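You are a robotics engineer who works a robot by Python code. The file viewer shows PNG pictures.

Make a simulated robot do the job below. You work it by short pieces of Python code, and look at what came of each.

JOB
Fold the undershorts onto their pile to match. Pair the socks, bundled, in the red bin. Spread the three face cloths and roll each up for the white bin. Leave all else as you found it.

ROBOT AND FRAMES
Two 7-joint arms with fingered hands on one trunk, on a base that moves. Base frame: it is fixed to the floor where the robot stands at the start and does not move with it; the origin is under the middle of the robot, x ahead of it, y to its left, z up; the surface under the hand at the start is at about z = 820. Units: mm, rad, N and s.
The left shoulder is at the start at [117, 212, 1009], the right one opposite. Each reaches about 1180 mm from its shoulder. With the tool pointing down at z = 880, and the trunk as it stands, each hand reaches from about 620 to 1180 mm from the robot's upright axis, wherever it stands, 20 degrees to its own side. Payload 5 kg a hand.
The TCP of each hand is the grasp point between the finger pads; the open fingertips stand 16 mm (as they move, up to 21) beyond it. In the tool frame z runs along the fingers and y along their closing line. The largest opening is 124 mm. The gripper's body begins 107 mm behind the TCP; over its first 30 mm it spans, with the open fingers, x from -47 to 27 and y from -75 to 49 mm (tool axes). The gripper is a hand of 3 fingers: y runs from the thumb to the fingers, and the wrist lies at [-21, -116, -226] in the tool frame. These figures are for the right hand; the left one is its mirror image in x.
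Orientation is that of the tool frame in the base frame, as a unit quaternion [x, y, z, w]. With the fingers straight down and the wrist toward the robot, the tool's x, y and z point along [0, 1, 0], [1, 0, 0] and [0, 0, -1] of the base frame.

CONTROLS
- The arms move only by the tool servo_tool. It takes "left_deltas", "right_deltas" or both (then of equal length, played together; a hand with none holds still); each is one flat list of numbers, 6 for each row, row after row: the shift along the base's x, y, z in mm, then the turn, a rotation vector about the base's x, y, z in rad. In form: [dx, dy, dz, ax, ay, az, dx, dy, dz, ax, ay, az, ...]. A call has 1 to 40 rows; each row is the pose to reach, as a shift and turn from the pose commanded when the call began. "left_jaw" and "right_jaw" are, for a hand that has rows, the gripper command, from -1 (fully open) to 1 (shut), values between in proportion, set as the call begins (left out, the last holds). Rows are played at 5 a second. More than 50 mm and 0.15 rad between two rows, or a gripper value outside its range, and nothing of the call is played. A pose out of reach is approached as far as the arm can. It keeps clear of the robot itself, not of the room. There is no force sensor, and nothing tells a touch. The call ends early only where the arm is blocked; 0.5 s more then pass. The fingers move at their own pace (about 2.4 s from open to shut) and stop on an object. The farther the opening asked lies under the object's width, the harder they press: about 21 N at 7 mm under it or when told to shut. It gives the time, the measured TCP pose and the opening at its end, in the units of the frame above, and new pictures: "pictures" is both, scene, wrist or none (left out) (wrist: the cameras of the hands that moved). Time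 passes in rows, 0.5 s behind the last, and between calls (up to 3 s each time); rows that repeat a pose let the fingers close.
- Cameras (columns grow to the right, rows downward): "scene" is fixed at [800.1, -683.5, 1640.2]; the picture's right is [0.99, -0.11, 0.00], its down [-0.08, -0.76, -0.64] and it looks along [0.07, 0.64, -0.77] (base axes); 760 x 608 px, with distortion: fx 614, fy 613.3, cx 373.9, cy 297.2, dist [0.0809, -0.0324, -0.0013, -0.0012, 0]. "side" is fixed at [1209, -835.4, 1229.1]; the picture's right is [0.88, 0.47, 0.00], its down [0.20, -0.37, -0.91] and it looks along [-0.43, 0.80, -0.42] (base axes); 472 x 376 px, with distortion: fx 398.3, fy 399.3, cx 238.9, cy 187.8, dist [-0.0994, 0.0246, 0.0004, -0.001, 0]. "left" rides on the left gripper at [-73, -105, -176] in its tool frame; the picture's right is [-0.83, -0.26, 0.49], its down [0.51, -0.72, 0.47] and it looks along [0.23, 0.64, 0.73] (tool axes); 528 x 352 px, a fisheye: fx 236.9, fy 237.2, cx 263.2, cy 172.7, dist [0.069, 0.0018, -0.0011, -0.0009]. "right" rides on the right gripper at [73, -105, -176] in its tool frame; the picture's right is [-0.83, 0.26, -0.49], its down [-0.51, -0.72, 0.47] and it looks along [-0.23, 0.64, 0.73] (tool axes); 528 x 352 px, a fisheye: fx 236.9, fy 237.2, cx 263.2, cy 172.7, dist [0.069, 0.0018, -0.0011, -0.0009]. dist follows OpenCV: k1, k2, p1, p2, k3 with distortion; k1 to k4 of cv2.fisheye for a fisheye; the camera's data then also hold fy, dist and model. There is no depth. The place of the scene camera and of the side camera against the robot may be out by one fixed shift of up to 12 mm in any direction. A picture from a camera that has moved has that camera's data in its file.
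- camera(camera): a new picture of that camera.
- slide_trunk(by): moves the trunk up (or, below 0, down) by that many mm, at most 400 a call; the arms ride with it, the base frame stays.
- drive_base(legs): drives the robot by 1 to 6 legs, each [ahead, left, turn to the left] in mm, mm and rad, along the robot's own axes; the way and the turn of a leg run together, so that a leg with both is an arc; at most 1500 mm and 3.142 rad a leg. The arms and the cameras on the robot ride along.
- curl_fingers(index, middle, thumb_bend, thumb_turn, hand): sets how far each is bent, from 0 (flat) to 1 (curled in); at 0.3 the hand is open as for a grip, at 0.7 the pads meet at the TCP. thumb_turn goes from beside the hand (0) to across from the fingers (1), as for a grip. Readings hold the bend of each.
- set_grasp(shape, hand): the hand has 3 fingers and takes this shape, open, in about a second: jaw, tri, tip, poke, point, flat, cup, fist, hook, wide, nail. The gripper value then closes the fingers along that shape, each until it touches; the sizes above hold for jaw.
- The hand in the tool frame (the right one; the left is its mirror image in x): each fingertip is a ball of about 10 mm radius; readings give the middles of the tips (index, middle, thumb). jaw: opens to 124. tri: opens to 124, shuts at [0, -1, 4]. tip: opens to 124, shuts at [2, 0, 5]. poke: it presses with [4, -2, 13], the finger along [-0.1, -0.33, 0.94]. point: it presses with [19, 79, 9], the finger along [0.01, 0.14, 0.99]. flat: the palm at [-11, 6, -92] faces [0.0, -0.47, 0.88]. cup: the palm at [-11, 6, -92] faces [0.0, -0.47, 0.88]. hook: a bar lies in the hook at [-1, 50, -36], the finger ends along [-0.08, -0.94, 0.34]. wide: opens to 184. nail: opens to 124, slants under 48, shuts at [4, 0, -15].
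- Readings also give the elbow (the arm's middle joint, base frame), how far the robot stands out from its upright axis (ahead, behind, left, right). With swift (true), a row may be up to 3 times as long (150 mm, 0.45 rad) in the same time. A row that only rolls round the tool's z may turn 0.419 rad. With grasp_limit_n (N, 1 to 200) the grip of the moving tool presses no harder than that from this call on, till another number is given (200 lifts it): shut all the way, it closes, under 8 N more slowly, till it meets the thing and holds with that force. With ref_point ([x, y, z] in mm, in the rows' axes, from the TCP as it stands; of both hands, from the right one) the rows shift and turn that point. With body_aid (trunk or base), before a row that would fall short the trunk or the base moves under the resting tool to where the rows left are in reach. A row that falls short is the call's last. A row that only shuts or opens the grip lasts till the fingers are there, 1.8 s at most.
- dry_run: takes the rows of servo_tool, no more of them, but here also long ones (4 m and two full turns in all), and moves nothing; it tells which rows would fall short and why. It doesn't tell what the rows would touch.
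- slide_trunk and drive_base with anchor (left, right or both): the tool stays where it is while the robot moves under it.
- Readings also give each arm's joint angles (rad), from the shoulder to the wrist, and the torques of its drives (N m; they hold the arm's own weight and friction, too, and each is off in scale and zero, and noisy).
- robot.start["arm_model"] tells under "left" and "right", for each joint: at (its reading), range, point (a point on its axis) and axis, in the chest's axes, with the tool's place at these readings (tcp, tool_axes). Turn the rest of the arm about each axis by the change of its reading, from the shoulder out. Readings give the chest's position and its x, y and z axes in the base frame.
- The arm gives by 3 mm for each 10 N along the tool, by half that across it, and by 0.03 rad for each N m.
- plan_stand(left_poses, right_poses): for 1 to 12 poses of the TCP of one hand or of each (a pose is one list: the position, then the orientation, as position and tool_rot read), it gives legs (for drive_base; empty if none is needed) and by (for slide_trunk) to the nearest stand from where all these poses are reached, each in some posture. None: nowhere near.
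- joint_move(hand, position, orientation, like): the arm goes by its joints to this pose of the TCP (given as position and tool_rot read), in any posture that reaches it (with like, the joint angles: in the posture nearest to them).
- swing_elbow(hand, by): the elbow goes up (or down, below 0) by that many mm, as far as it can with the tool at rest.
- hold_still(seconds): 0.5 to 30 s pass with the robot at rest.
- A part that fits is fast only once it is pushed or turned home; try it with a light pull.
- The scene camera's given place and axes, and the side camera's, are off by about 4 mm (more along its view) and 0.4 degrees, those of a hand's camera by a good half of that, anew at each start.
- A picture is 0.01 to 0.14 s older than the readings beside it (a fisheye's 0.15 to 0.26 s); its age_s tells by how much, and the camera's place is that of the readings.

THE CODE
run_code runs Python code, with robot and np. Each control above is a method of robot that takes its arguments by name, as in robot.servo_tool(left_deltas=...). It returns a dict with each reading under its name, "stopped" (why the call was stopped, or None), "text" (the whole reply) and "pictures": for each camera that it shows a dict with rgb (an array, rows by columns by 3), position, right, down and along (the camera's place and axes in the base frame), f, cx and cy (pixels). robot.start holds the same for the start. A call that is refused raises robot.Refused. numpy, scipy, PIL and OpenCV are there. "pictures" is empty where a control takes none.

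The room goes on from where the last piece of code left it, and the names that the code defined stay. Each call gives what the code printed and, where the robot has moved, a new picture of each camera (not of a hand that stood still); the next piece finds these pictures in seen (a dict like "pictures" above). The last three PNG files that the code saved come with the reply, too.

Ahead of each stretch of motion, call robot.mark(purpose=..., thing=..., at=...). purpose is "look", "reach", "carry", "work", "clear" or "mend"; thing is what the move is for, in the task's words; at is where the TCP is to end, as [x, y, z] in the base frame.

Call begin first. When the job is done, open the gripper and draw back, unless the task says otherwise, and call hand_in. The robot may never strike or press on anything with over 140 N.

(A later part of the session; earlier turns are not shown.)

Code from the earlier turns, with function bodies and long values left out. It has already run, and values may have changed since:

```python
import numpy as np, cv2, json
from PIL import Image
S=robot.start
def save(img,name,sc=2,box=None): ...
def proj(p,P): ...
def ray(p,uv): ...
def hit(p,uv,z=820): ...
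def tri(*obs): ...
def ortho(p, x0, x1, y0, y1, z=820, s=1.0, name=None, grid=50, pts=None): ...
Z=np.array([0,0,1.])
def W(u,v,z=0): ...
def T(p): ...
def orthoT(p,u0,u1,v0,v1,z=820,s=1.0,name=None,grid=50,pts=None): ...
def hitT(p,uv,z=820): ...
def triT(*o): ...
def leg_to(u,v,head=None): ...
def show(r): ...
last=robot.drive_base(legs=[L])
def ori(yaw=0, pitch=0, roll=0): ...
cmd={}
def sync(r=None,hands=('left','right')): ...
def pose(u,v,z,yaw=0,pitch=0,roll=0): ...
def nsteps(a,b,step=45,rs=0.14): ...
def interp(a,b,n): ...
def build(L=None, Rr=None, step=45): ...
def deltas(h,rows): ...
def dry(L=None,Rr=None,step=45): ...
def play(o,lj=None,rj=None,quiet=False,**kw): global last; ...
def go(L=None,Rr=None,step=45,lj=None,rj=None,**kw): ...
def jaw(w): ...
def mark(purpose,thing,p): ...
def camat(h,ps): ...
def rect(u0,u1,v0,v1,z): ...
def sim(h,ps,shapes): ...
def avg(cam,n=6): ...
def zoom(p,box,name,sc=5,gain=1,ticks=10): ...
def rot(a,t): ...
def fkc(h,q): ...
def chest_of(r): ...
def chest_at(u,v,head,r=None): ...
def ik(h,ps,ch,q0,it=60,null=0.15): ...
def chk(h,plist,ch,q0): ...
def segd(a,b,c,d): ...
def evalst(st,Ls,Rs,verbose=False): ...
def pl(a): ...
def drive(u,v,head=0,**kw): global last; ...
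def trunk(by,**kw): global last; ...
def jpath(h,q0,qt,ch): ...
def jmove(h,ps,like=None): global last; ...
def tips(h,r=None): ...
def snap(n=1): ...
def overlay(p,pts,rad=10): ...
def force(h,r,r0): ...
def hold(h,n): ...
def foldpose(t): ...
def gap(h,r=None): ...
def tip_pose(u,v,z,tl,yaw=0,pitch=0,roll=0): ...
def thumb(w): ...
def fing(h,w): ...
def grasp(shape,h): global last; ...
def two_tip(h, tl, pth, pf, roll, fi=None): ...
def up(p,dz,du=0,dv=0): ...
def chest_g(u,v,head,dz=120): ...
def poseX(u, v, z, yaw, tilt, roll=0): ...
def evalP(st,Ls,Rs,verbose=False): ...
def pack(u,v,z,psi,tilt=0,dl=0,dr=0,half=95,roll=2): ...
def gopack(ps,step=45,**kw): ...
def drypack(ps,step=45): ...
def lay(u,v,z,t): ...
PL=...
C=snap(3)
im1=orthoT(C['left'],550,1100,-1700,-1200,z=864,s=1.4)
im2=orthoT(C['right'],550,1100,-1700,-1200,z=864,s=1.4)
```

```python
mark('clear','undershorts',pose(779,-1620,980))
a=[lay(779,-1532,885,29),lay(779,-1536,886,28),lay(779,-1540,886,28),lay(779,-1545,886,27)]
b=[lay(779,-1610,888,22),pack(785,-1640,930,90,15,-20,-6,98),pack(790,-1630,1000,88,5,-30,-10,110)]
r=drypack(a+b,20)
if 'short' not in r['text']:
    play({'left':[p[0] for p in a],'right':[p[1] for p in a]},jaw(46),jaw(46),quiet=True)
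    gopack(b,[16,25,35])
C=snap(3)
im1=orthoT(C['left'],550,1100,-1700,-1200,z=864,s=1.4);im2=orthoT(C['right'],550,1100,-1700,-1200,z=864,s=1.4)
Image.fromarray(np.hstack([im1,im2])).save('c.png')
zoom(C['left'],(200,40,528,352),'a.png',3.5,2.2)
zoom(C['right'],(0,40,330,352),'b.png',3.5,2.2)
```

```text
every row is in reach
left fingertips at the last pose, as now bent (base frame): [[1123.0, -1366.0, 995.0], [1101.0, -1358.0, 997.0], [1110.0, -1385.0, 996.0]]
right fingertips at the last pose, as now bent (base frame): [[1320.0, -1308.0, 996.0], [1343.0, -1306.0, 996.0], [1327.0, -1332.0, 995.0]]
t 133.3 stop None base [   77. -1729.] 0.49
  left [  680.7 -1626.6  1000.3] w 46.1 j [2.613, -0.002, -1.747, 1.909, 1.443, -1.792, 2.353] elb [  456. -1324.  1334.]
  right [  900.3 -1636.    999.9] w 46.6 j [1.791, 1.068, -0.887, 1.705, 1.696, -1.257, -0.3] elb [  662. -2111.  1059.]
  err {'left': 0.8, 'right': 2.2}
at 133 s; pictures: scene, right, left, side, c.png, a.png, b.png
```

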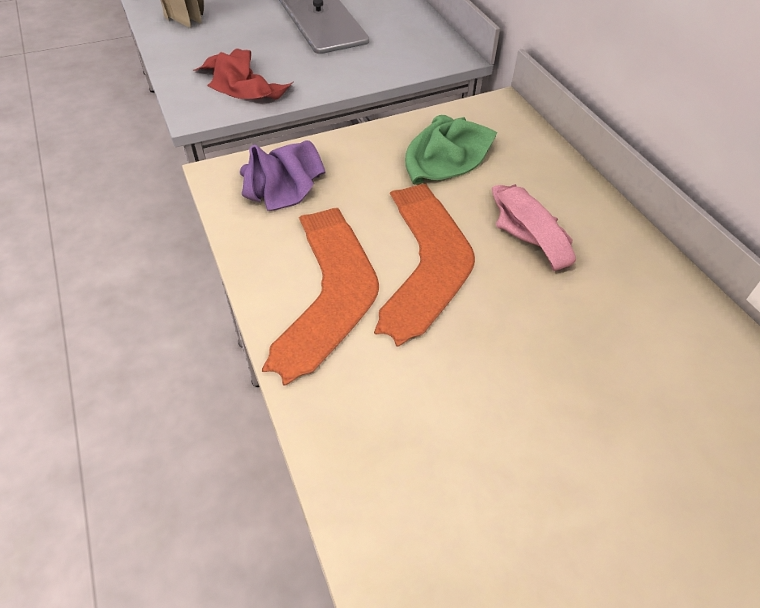

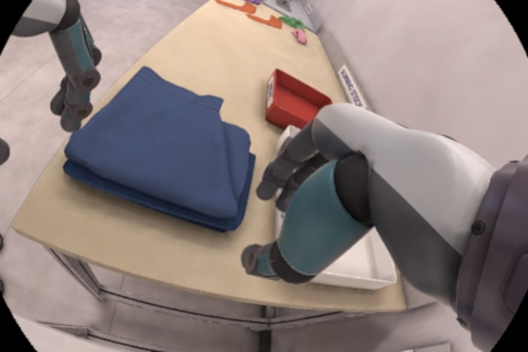

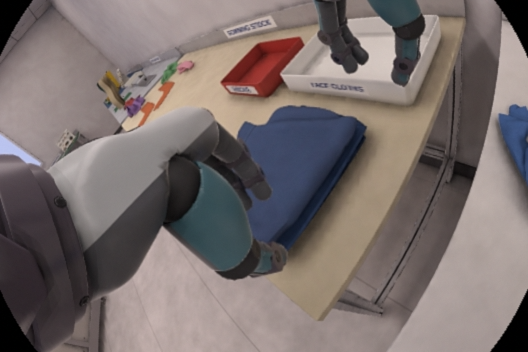

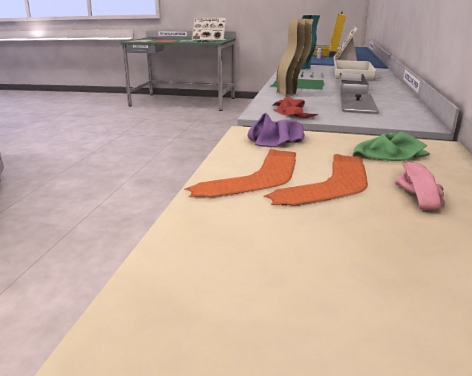

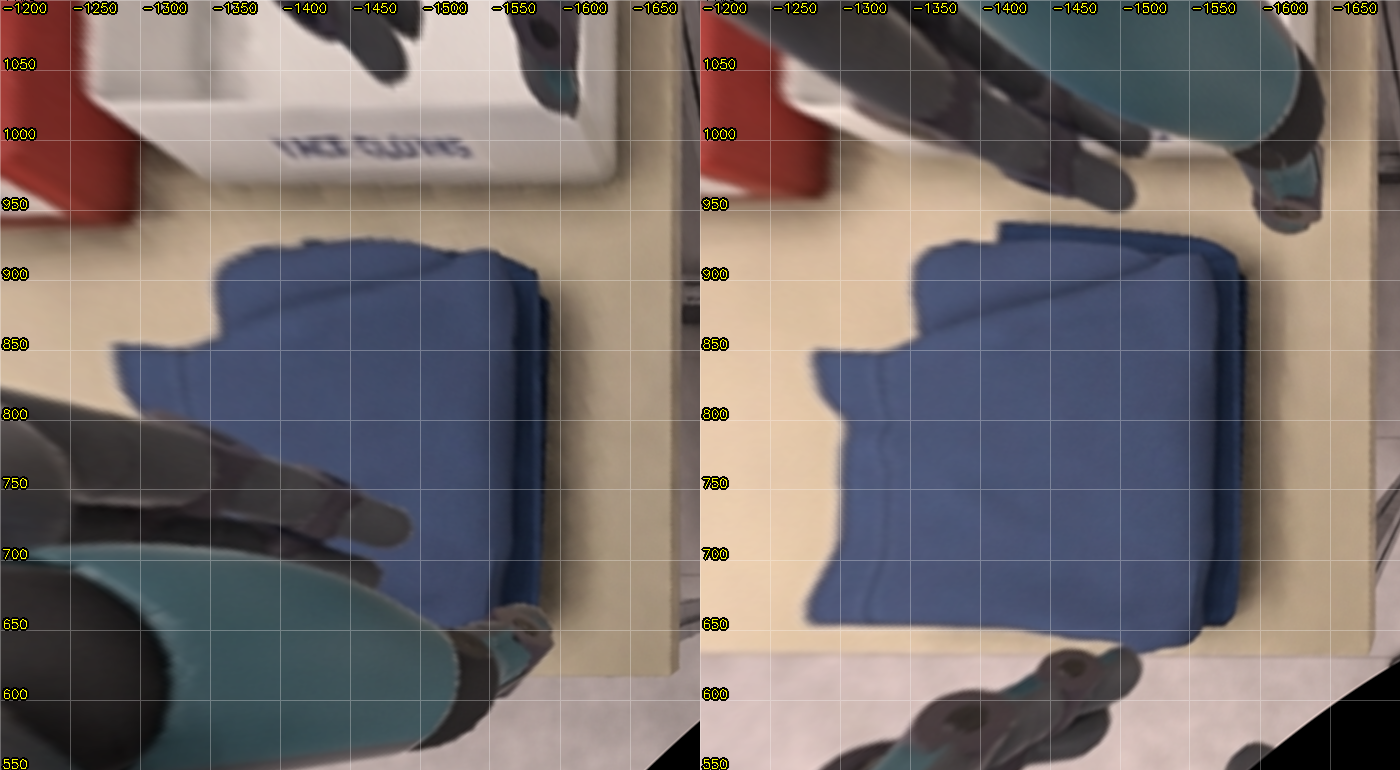

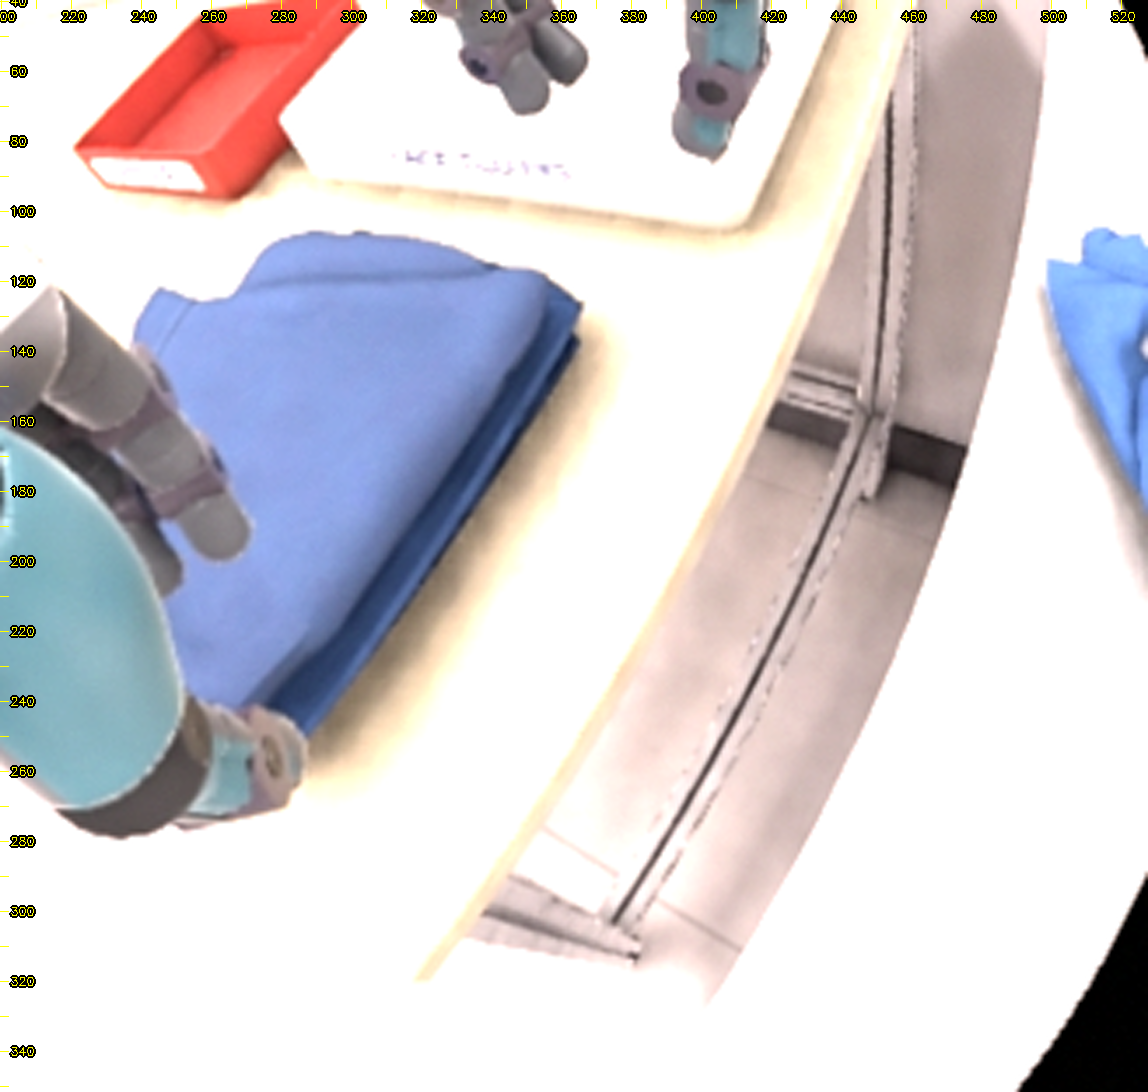

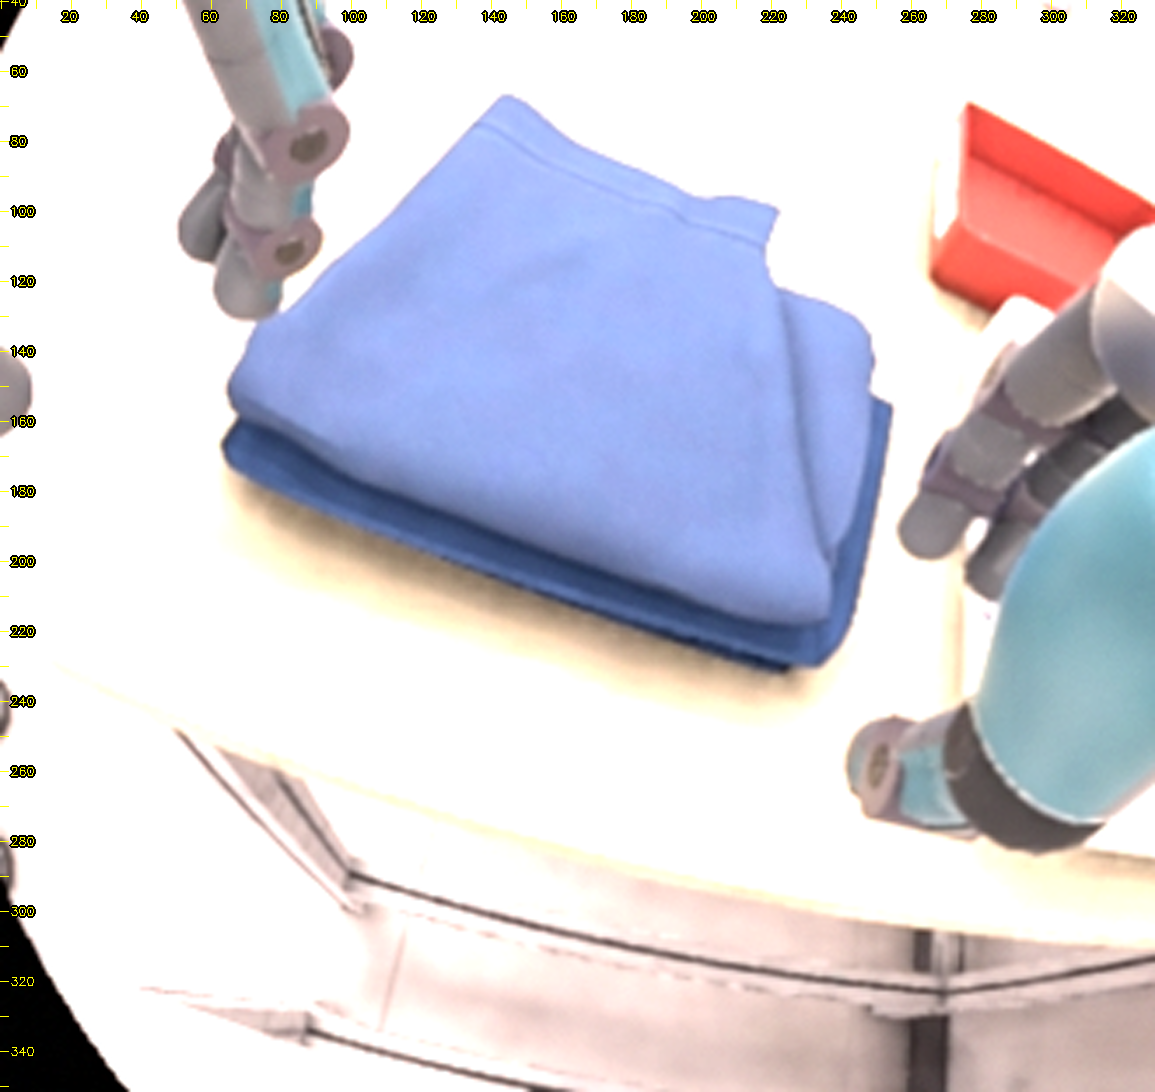

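```python
Ppile=C
QL=np.array(S['left_joint angles']); QRf=np.array([1.9,1.0,-1.3,2.0,1.0,-1.3,1.0])
Ls=[(1012,-100,838,-90),(822,-100,840,-90),(668,-315,840,33),(700,-430,1250,0),(1020,-430,870,0,45),(1050,-430,850,0,25),(700,-430,860,0,25)]
Rs=[(905,-288,838,33),(715,-288,840,33),(800,-650,950,30),(800,-650,950,30),(900,-650,950,30),(900,-650,950,30),(900,-650,950,30)]
for st in[(100,-330,0,120),(110,-300,0,120),(100,-280,-8,120)]:
    print(st,evalst(st,Ls,Rs))
evalst((110,-300,0,120),Ls,Rs,True)
C0=snap(4)
orthoT(C0['scene'],580,1320,-450,280,z=823,name='a.png',s=1.7)
```

```text
(100, -330, 0, 120) (594, 843, 216, np.float64(1.0))
(110, -300, 0, 120) (621, 850, 216, np.float64(1.0))
(100, -280, -8, 120) (526, 824, 216, np.float64(1.0))
(1012, -100, 838, -90) 0 [ 1.8   0.53 -0.92  1.01  1.66 -1.53 -1.19] [610. 128. 997.] | (905, -288, 838, 33) 0 [ 1.88  0.6  -1.34  1.78  0.99 -1.14  0.62] [ 603. -754. 1023.]
(822, -100, 840, -90) 0 [ 1.62  0.9  -0.96  1.73  1.76 -1.36 -0.87] [488. 268. 982.] | (715, -288, 840, 33) 0 [ 1.84  0.73 -1.39  2.27  0.84 -1.31  0.97] [ 566. -805. 1017.]
(668, -315, 840, 33) 13 [ 0.75 -0.4  -0.53  2.28 -0.98 -2.01  0.42] [ 302. -292.  708.] | (800, -650, 950, 30) 0 [ 1.87  1.33 -1.14  2.02  1.47 -1.1   0.16] [ 346. -969. 1104.]
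(700, -430, 1250, 0) 621 [ 1.92 -0.4  -0.1   1.94 -1.44 -2.01 -0.64] [ 638. -279. 1060.] | (800, -650, 950, 30) 0 [ 1.83  1.33 -1.09  2.02  1.47 -1.11  0.16] [ 347. -968. 1099.]
(1020, -430, 870, 0, 45) 0 [ 1.25  0.03 -0.78  1.63 -0.56 -1.08  0.92] [518. -99. 769.] | (900, -650, 950, 30) 0 [ 1.85  1.13 -1.07  1.75  1.44 -1.16  0.06] [ 430. -931. 1076.]
(1050, -430, 850, 0, 25) 0 [ 1.49  0.07 -0.87  1.47 -0.1  -1.3   0.89] [592. -83. 850.] | (900, -650, 950, 30) 0 [ 1.84  1.13 -1.06  1.75  1.44 -1.16  0.06] [ 430. -931. 1074.]
(700, -430, 860, 0, 25) 0 [ 0.95 -0.02 -0.93  2.28 -0.58 -1.77  0.65] [ 392. -126.  692.] | (900, -650, 950, 30) 0 [ 1.84  1.13 -1.05  1.75  1.44 -1.17  0.05] [ 431. -930. 1073.]
at 133 s; pictures: a.png
```

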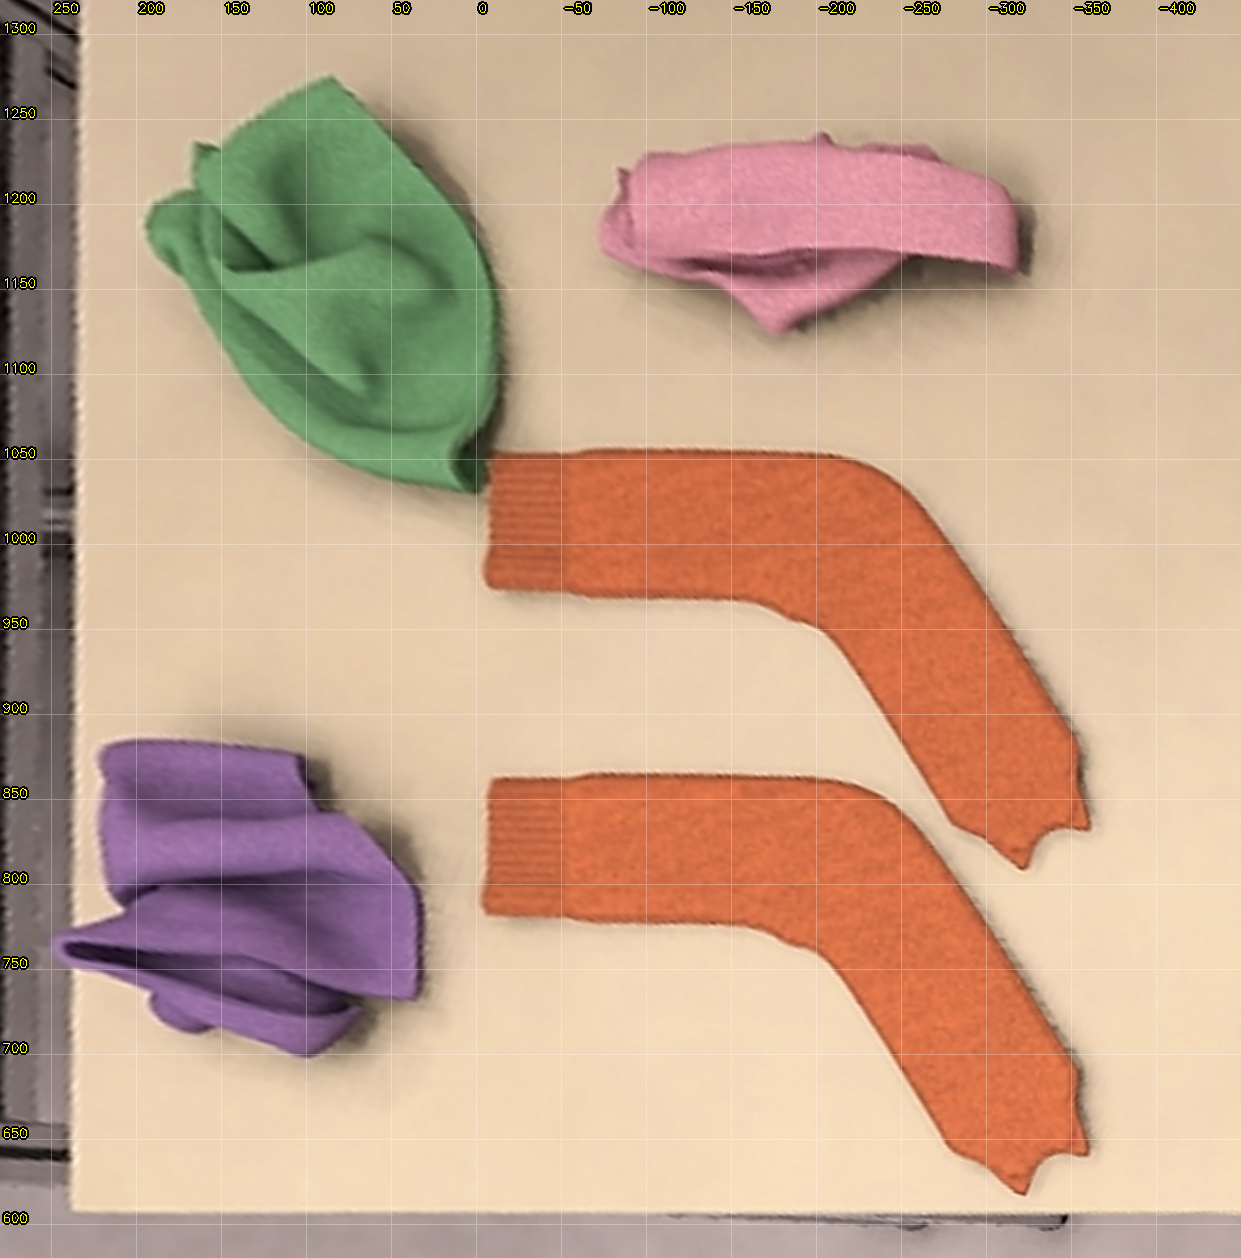

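```python
sL=pose(1012,-100,836.5,-90); sR=pose(906,-285,836.5,33)
mark('reach','socks',sL)
drive(105,-280,0)
L=[pose(760,-300,1010,-10),pose(960,-130,950,-70),up(sL,28)]; Rr=[pose(890,-520,990,45),pose(900,-360,950,36),up(sR,28)]
r=dry(L,Rr,45)
```

```text
t 145.8 stop None base [ 100. -272.] 0.003
  left [ 681.7 -467.2 1000.5] w 46.1 j [2.613, -0.002, -1.747, 1.911, 1.445, -1.792, 2.353] elb [ 625.  -95. 1335.]
  right [ 872.3 -576.4 1000.1] w 46.6 j [1.791, 1.068, -0.887, 1.707, 1.696, -1.255, -0.3] elb [ 445. -889. 1062.]
every row is in reach
left fingertips at the last pose, as now bent (base frame): [[1001.0, 158.0, 859.0], [1024.0, 165.0, 859.0], [989.0, 224.0, 860.0]]
right fingertips at the last pose, as now bent (base frame): [[965.0, 13.0, 859.0], [984.0, -2.0, 859.0], [928.0, -43.0, 861.0]]
at 146 s; pictures: scene, right, left, side
```

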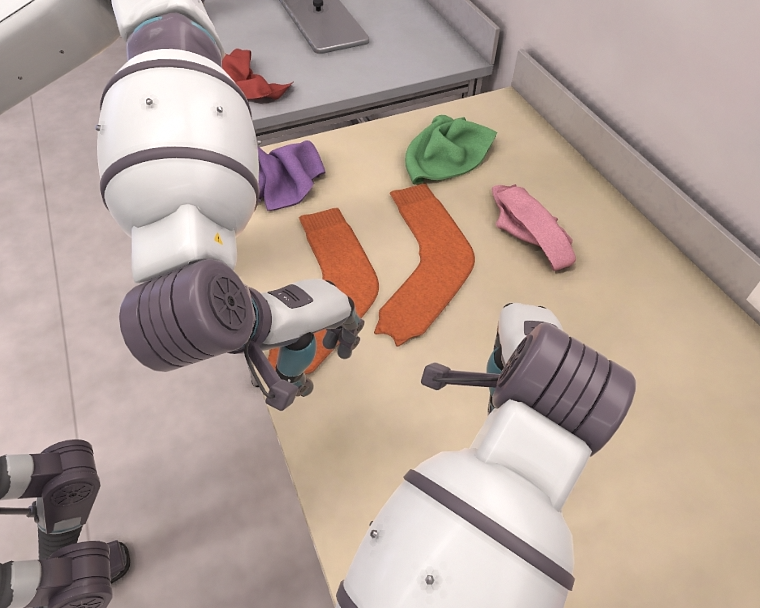

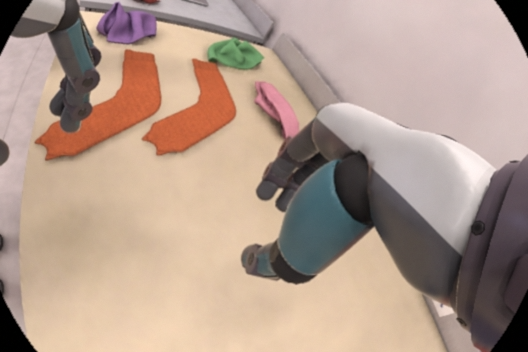

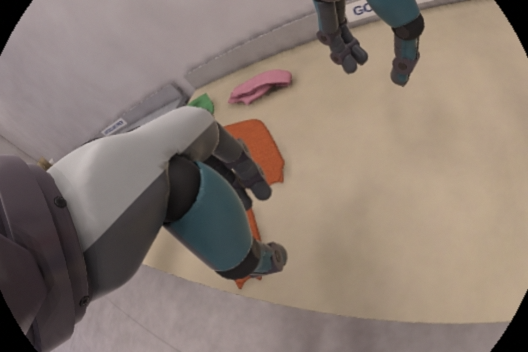

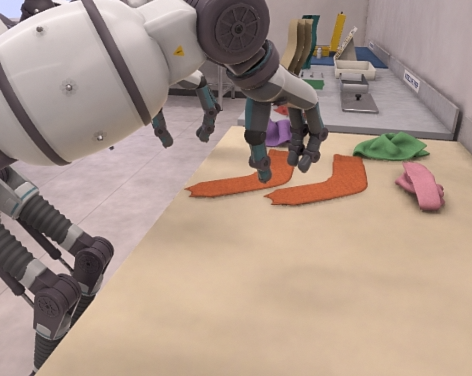

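```python
go(L,Rr,45,lj=jaw(60),rj=jaw(60)); ref=last
go([sL],[sR],10)
print([T(t).round(1) for t in tips('left')],[T(t).round(1) for t in tips('right')],force('left',last,ref),force('right',last,ref))
def shift_tool(p,dy,dz=0):
    y=p[1].apply([0,1,0]); y[2]=0; y/=np.linalg.norm(y); return (p[0]+y*dy+Z*dz,p[1])
def close_rows(h,dy,n=6,ease=3,nh=3):
    p=cmd[h]; rows=[shift_tool(p,dy*(i+1)/n,ease*max(0,(i+1)/n-0.6)/0.4*0.6) for i in range(n)]
    return rows+[shift_tool(p,dy,ease)]*nh
play({'left':close_rows('left',27),'right':close_rows('right',27)},1,1,grasp_limit_n=14)
print(gap('left'),gap('right'),last['left_fingertips'],last['right_fingertips'])
```

```text
t 150.5 stop None base [  99. -272.] 0.003
  left [1012.5  -99.2  864.2] w 57.9 j [2.091, 0.553, -1.525, 0.976, 2.122, -1.3, -1.244] elb [ 616.  164. 1106.]
  right [ 905.8 -288.7  863.7] w 58.3 j [1.778, 0.609, -1.15, 1.77, 0.99, -1.241, 0.508] elb [ 581. -729.  993.]
  err {'left': 1.0, 'right': 3.8}
t 151.4 stop None base [ 100. -272.] 0.003
  left [1012.3  -99.1  837.5] w 57.9 j [2.073, 0.55, -1.546, 0.967, 2.135, -1.272, -1.269] elb [ 616.  159. 1093.]
  right [ 906.1 -286.3  837.8] w 58.4 j [1.763, 0.611, -1.176, 1.763, 0.967, -1.204, 0.513] elb [ 577. -728.  982.]
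  err {'left': 1.4, 'right': 1.9}
[array([1004.1, -138.5,  832.1]), array([1028.2, -138.5,  831.8]), array([1012.2,  -59.2,  833.7])] [array([ 935.1, -257.9,  833. ]), array([ 948.4, -277.7,  832.4]), array([ 871. , -308.7,  834.4])] [0.5 0.1 1.8] [1.1 0.5 2.2]
t 153.7 stop None base [  99. -272.] 0.003
  left [1011.1 -126.8  840.2] w 0.0 j [2.073, 0.524, -1.538, 0.983, 2.114, -1.257, -1.227] elb [ 620.  150. 1093.]
  right [ 928.4 -271.9  838.7] w 5.2 j [1.777, 0.56, -1.175, 1.686, 0.97, -1.199, 0.485] elb [ 593. -707.  983.]
  err {'left': 1.1, 'right': 1.8}
[23.6 27.7] [26.8 30.5] [[-9.2, 8.4, 6.3], [15.9, 9.2, 6.0], [-0.2, -13.3, 4.1]] [[7.7, 10.9, 4.8], [-14.4, 11.3, 5.5], [1.0, -15.0, 4.0]]
at 154 s; pictures: scene, right, left, side
```

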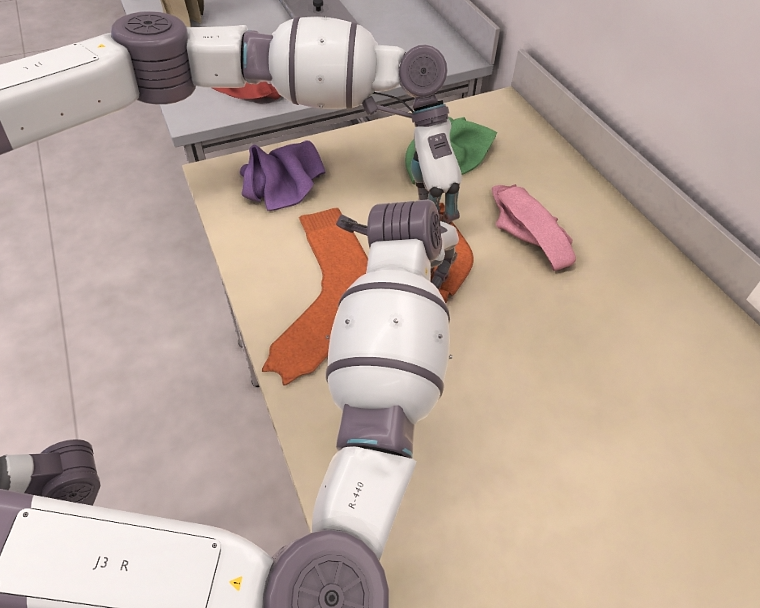

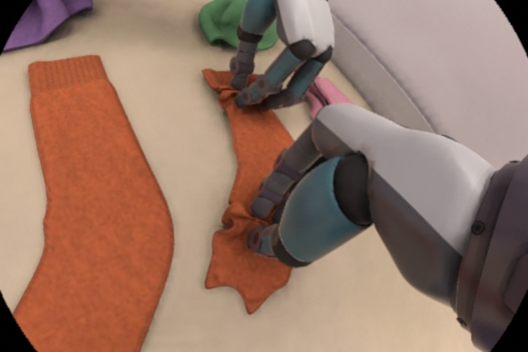

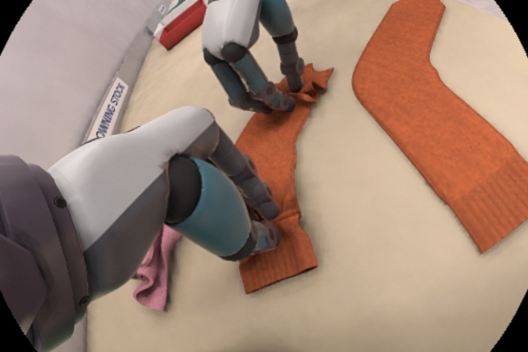

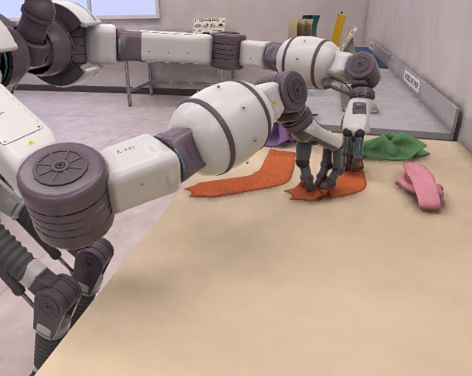

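```python
a,b=cmd['left'],cmd['right']
mark('carry','socks',up(a,3,-190))
go([up(a,25,-8),up(a,48,-50),up(a,48,-150),up(a,30,-190)],[up(b,25,-8),up(b,48,-50),up(b,48,-150),up(b,30,-190)],[15,25,30,22])
print(gap('left'),gap('right'))
C=snap(3)
im1=orthoT(C['left'],580,1050,-450,80,z=825,s=1.4);im2=orthoT(C['right'],580,1050,-450,80,z=825,s=1.4)
Image.fromarray(np.hstack([im1,im2])).save('c.png')
```

```text
t 157.0 stop None base [  99. -272.] 0.003
  left [ 822.7 -127.3  868.8] w 0.0 j [2.131, 0.888, -1.604, 1.721, 2.023, -1.061, -0.878] elb [ 519.  290. 1121.]
  right [ 739.  -270.8  870. ] w 0.0 j [1.737, 0.71, -1.18, 2.206, 0.897, -1.393, 0.815] elb [ 552. -771.  984.]
  err {'left': 1.1, 'right': 0.8}
[20.3 20.3] [17.2 20.8]
at 158 s; pictures: scene, right, left, side, c.png
```

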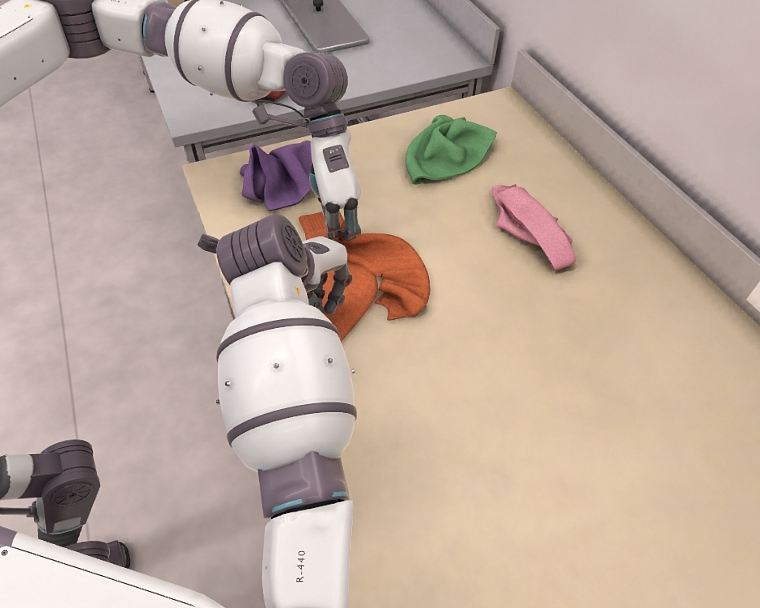

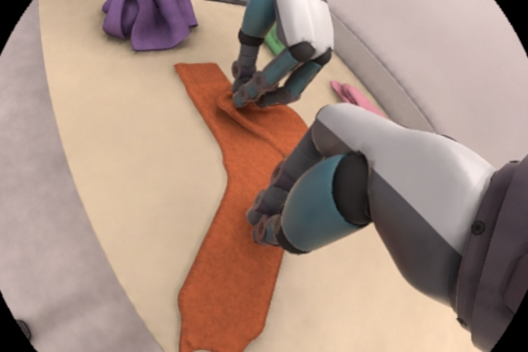

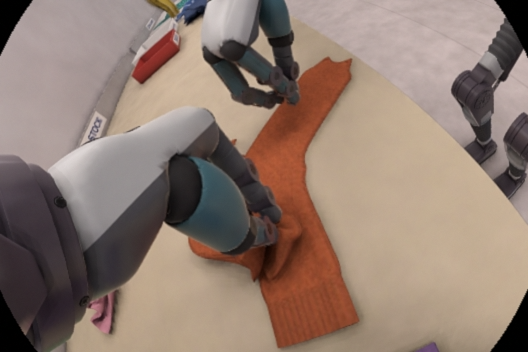

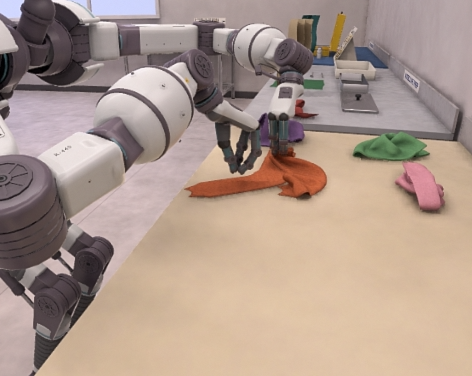

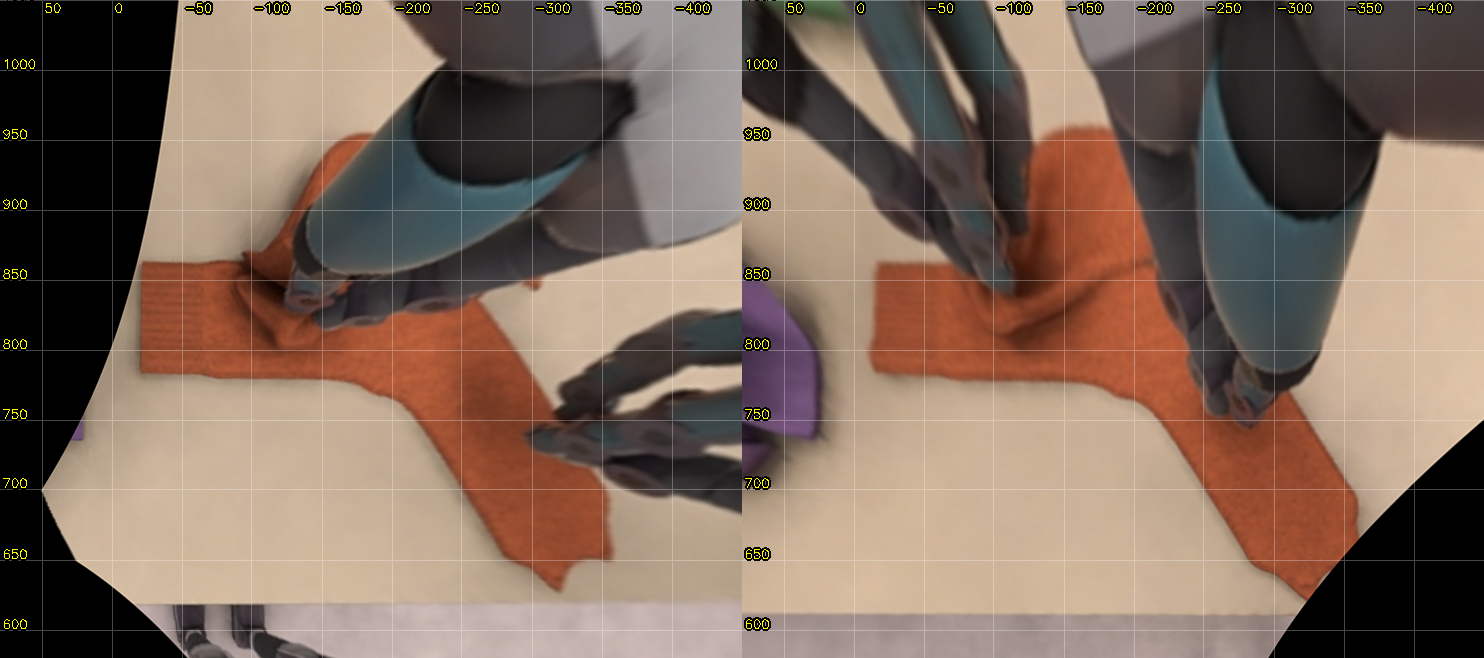

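```python
print(last['left_fingertips'],last['right_fingertips'])
orthoT(C['scene'],600,1080,-450,80,z=826,s=2,name='a.png')
zoom(C['side'],(170,120,370,220),'b.png',7,1.2)
zoom(C['right'],(160,40,330,200),'c.png',6,1.3)
```

```text
[[-9.7, 5.5, 4.7], [15.3, 4.1, 5.7], [1.9, -11.1, 4.1]] [[9.3, 2.5, 4.7], [-16.2, 6.2, 5.6], [-2.8, -9.6, 3.3]]
at 158 s; pictures: a.png, b.png, c.png
```

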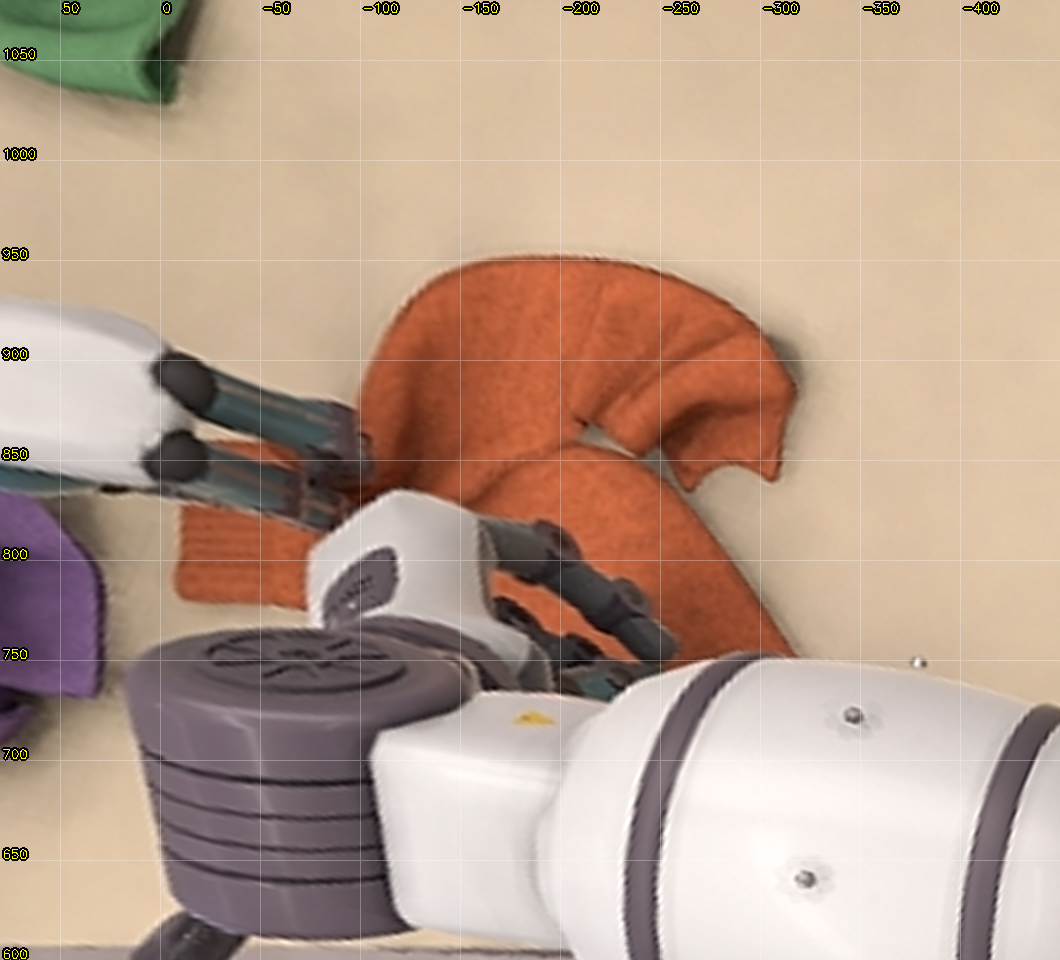

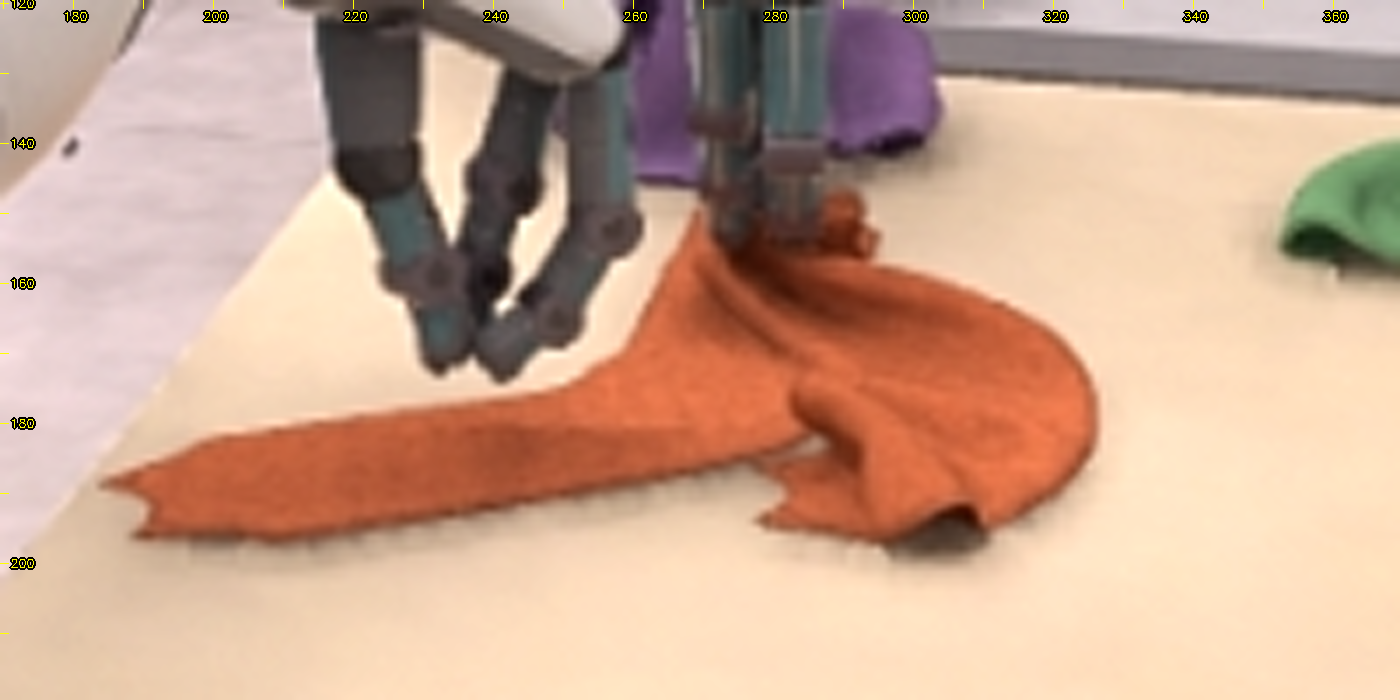

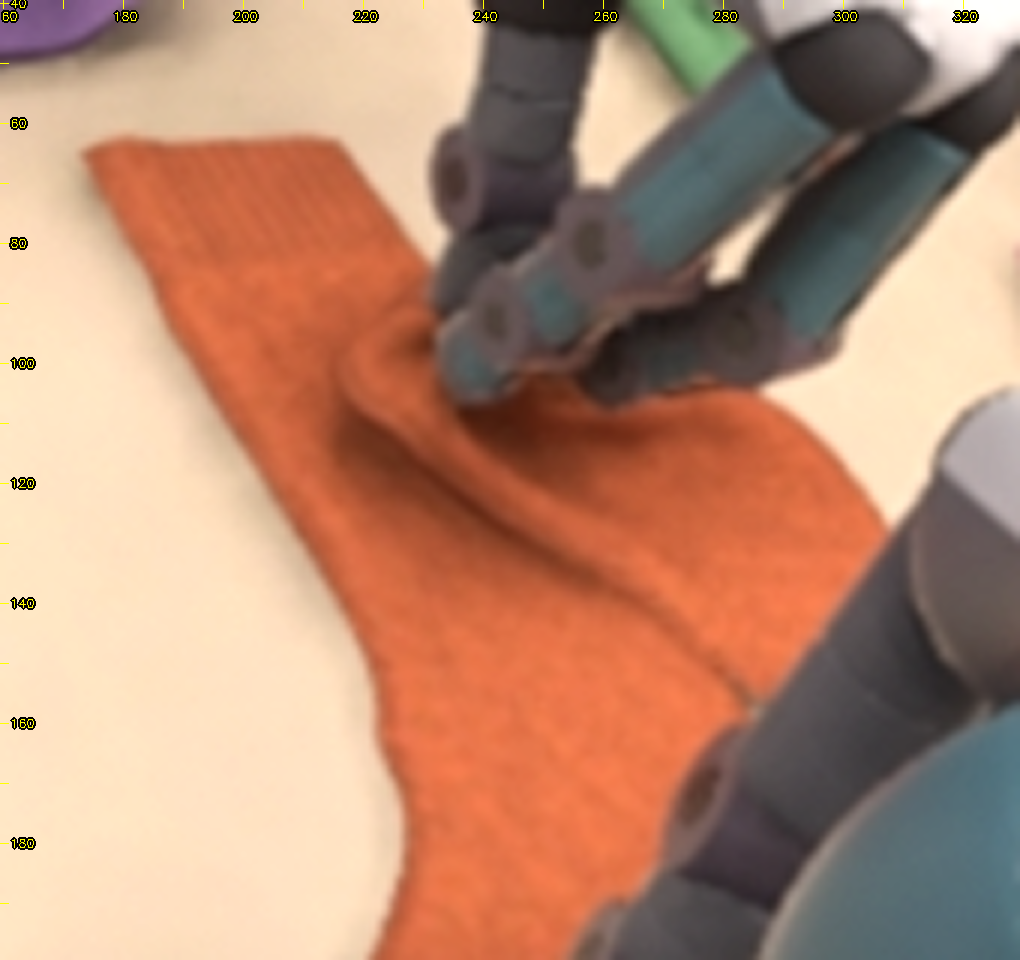

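```python
g=pose(892,-274,836.5,16)
mark('mend','socks',g)
go(None,[pose(800,-285,900,28),up(g,45),up(g,20),g],[20,20,14,10],rj=jaw(72))
print([T(t).round(1) for t in tips('right')])
play({'right':hold('right',8)+[up(g,1.5)]*3},None,1)
print(gap('right'),last['right_fingertips'])
C=snap(2)
zoom(C['right'],(160,120,350,330),'a.png',5,1.3)
zoom(C['side'],(200,120,370,220),'b.png',7,1.2)
```

```text
t 160.9 stop None base [ 100. -272.] 0.003
  left [ 822.7 -127.4  869.1] w 0.0 j [2.129, 0.888, -1.604, 1.721, 2.023, -1.061, -0.878] elb [ 519.  290. 1121.]
  right [ 890.5 -274.7  837. ] w 70.6 j [1.754, 0.569, -1.196, 1.834, 0.773, -1.379, 0.881] elb [ 584. -714.  977.]
  err {'right': 1.7}
[array([ 933.1, -254.3,  832.3]), array([ 938.9, -276.2,  833.1]), array([ 847. , -286.9,  834.1])]
t 164.7 stop None base [ 100. -272.] 0.003
  left [ 822.7 -127.4  869.1] w 0.0 j [2.129, 0.888, -1.604, 1.721, 2.023, -1.061, -0.878] elb [ 519.  290. 1121.]
  right [ 892.3 -274.8  839. ] w 0.0 j [1.756, 0.569, -1.194, 1.833, 0.775, -1.379, 0.88] elb [ 584. -712.  977.]
  err {'right': 1.3}
[21.3 24.9] [[9.2, 3.4, 5.2], [-14.7, 2.9, 5.5], [1.1, -16.3, 4.6]]
at 165 s; pictures: scene, right, side, a.png, b.png
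```

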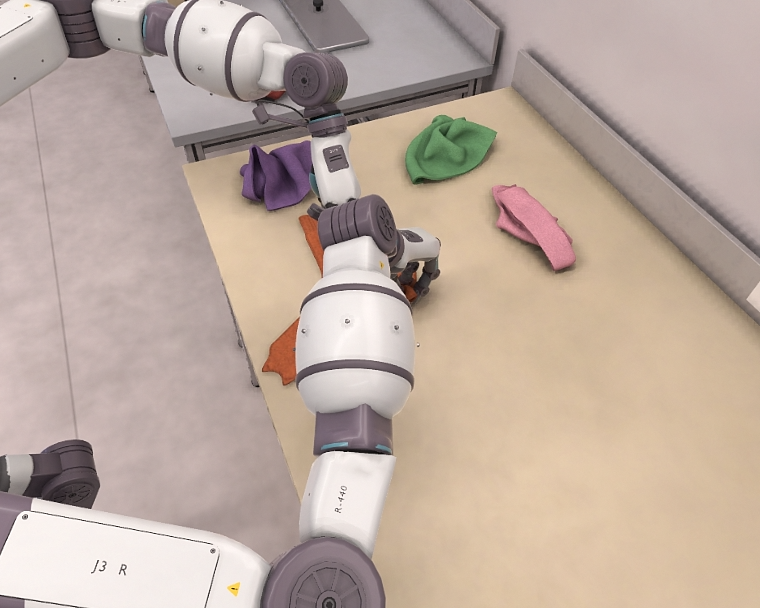

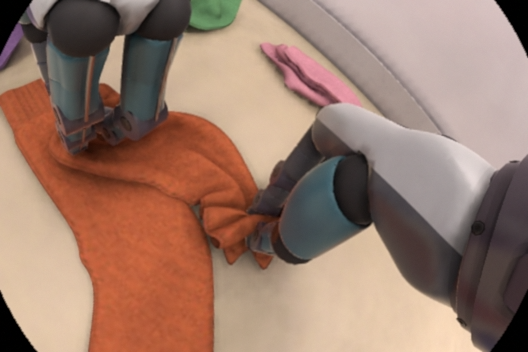

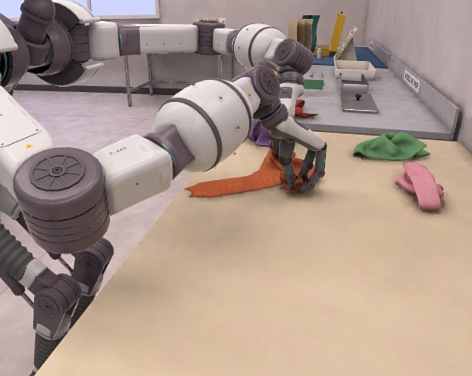

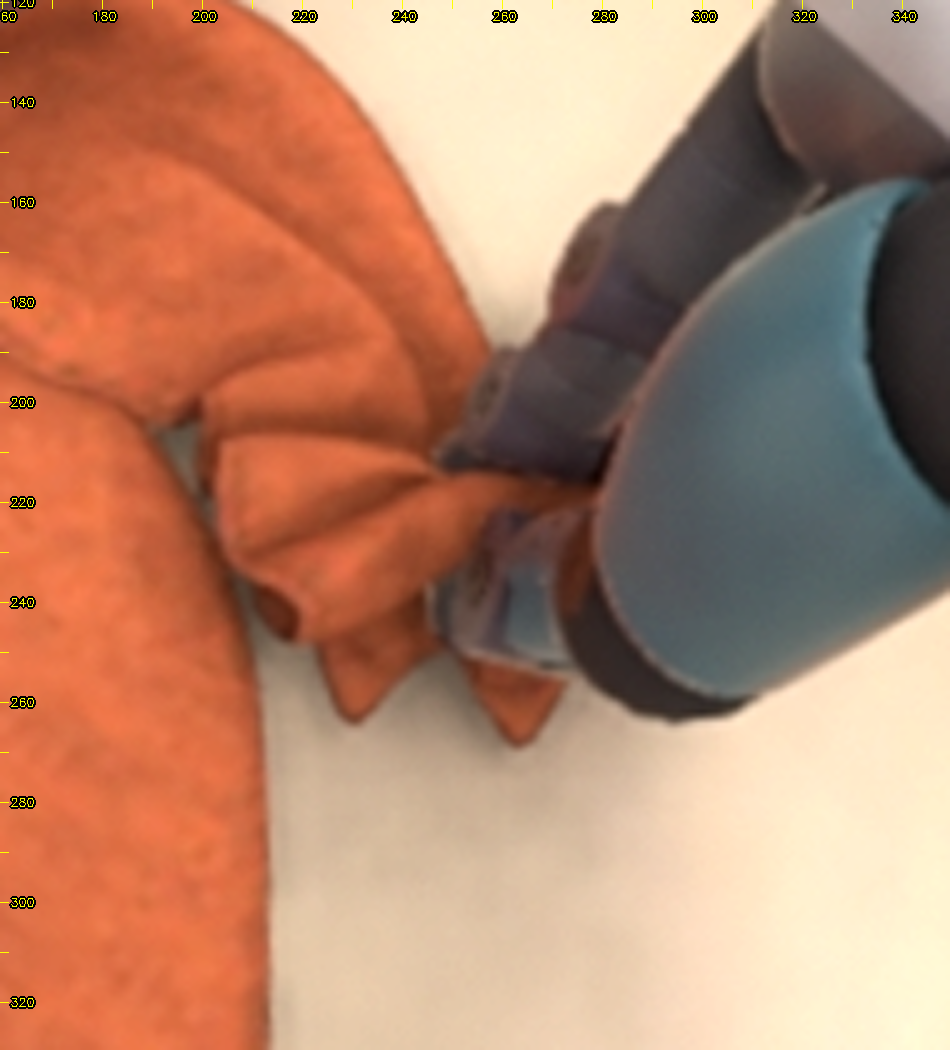

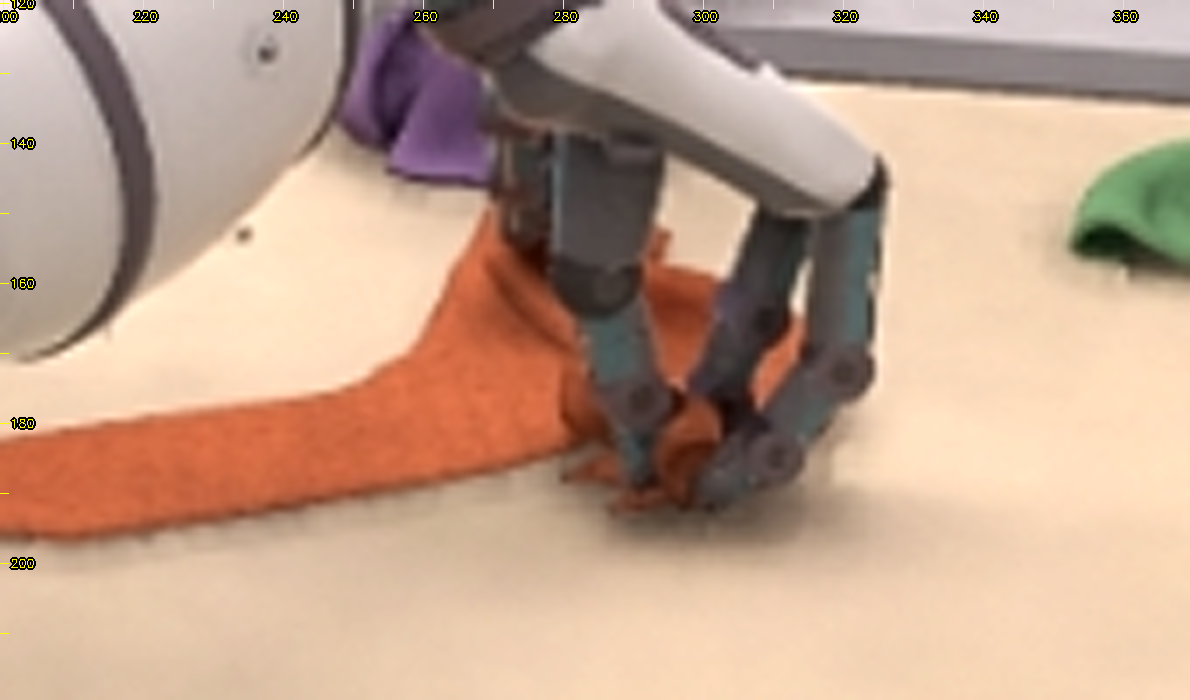

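```python
mark('carry','socks',pose(722,-284,842))
l0=cmd['left']
go([up(l0,5),up(l0,15,0,4),up(l0,10,-4,8)],[pose(880,-276,872,18),pose(800,-282,892,27),pose(730,-281,878,33)],[14,25,22])
print(gap('left'),gap('right'))
C=snap(3)
im1=orthoT(C['left'],580,1050,-450,80,z=828,s=1.4);im2=orthoT(C['right'],580,1050,-450,80,z=828,s=1.4)
Image.fromarray(np.hstack([im1,im2])).save('c.png')
zoom(C['side'],(170,120,370,220),'b.png',7,1.2)
```

```text
t 167.4 stop None base [  99. -272.] 0.003
  left [ 818.  -119.1  880.4] w 0.0 j [2.138, 0.909, -1.588, 1.735, 2.028, -1.08, -0.874] elb [ 511.  296. 1119.]
  right [ 729.7 -282.2  878.6] w 0.0 j [1.745, 0.738, -1.169, 2.239, 0.918, -1.4, 0.82] elb [ 544. -779.  992.]
  err {'left': 0.9, 'right': 1.3}
[20.3 20.3] [21.3 24.9]
at 168 s; pictures: scene, right, left, side, c.png, b.png
```

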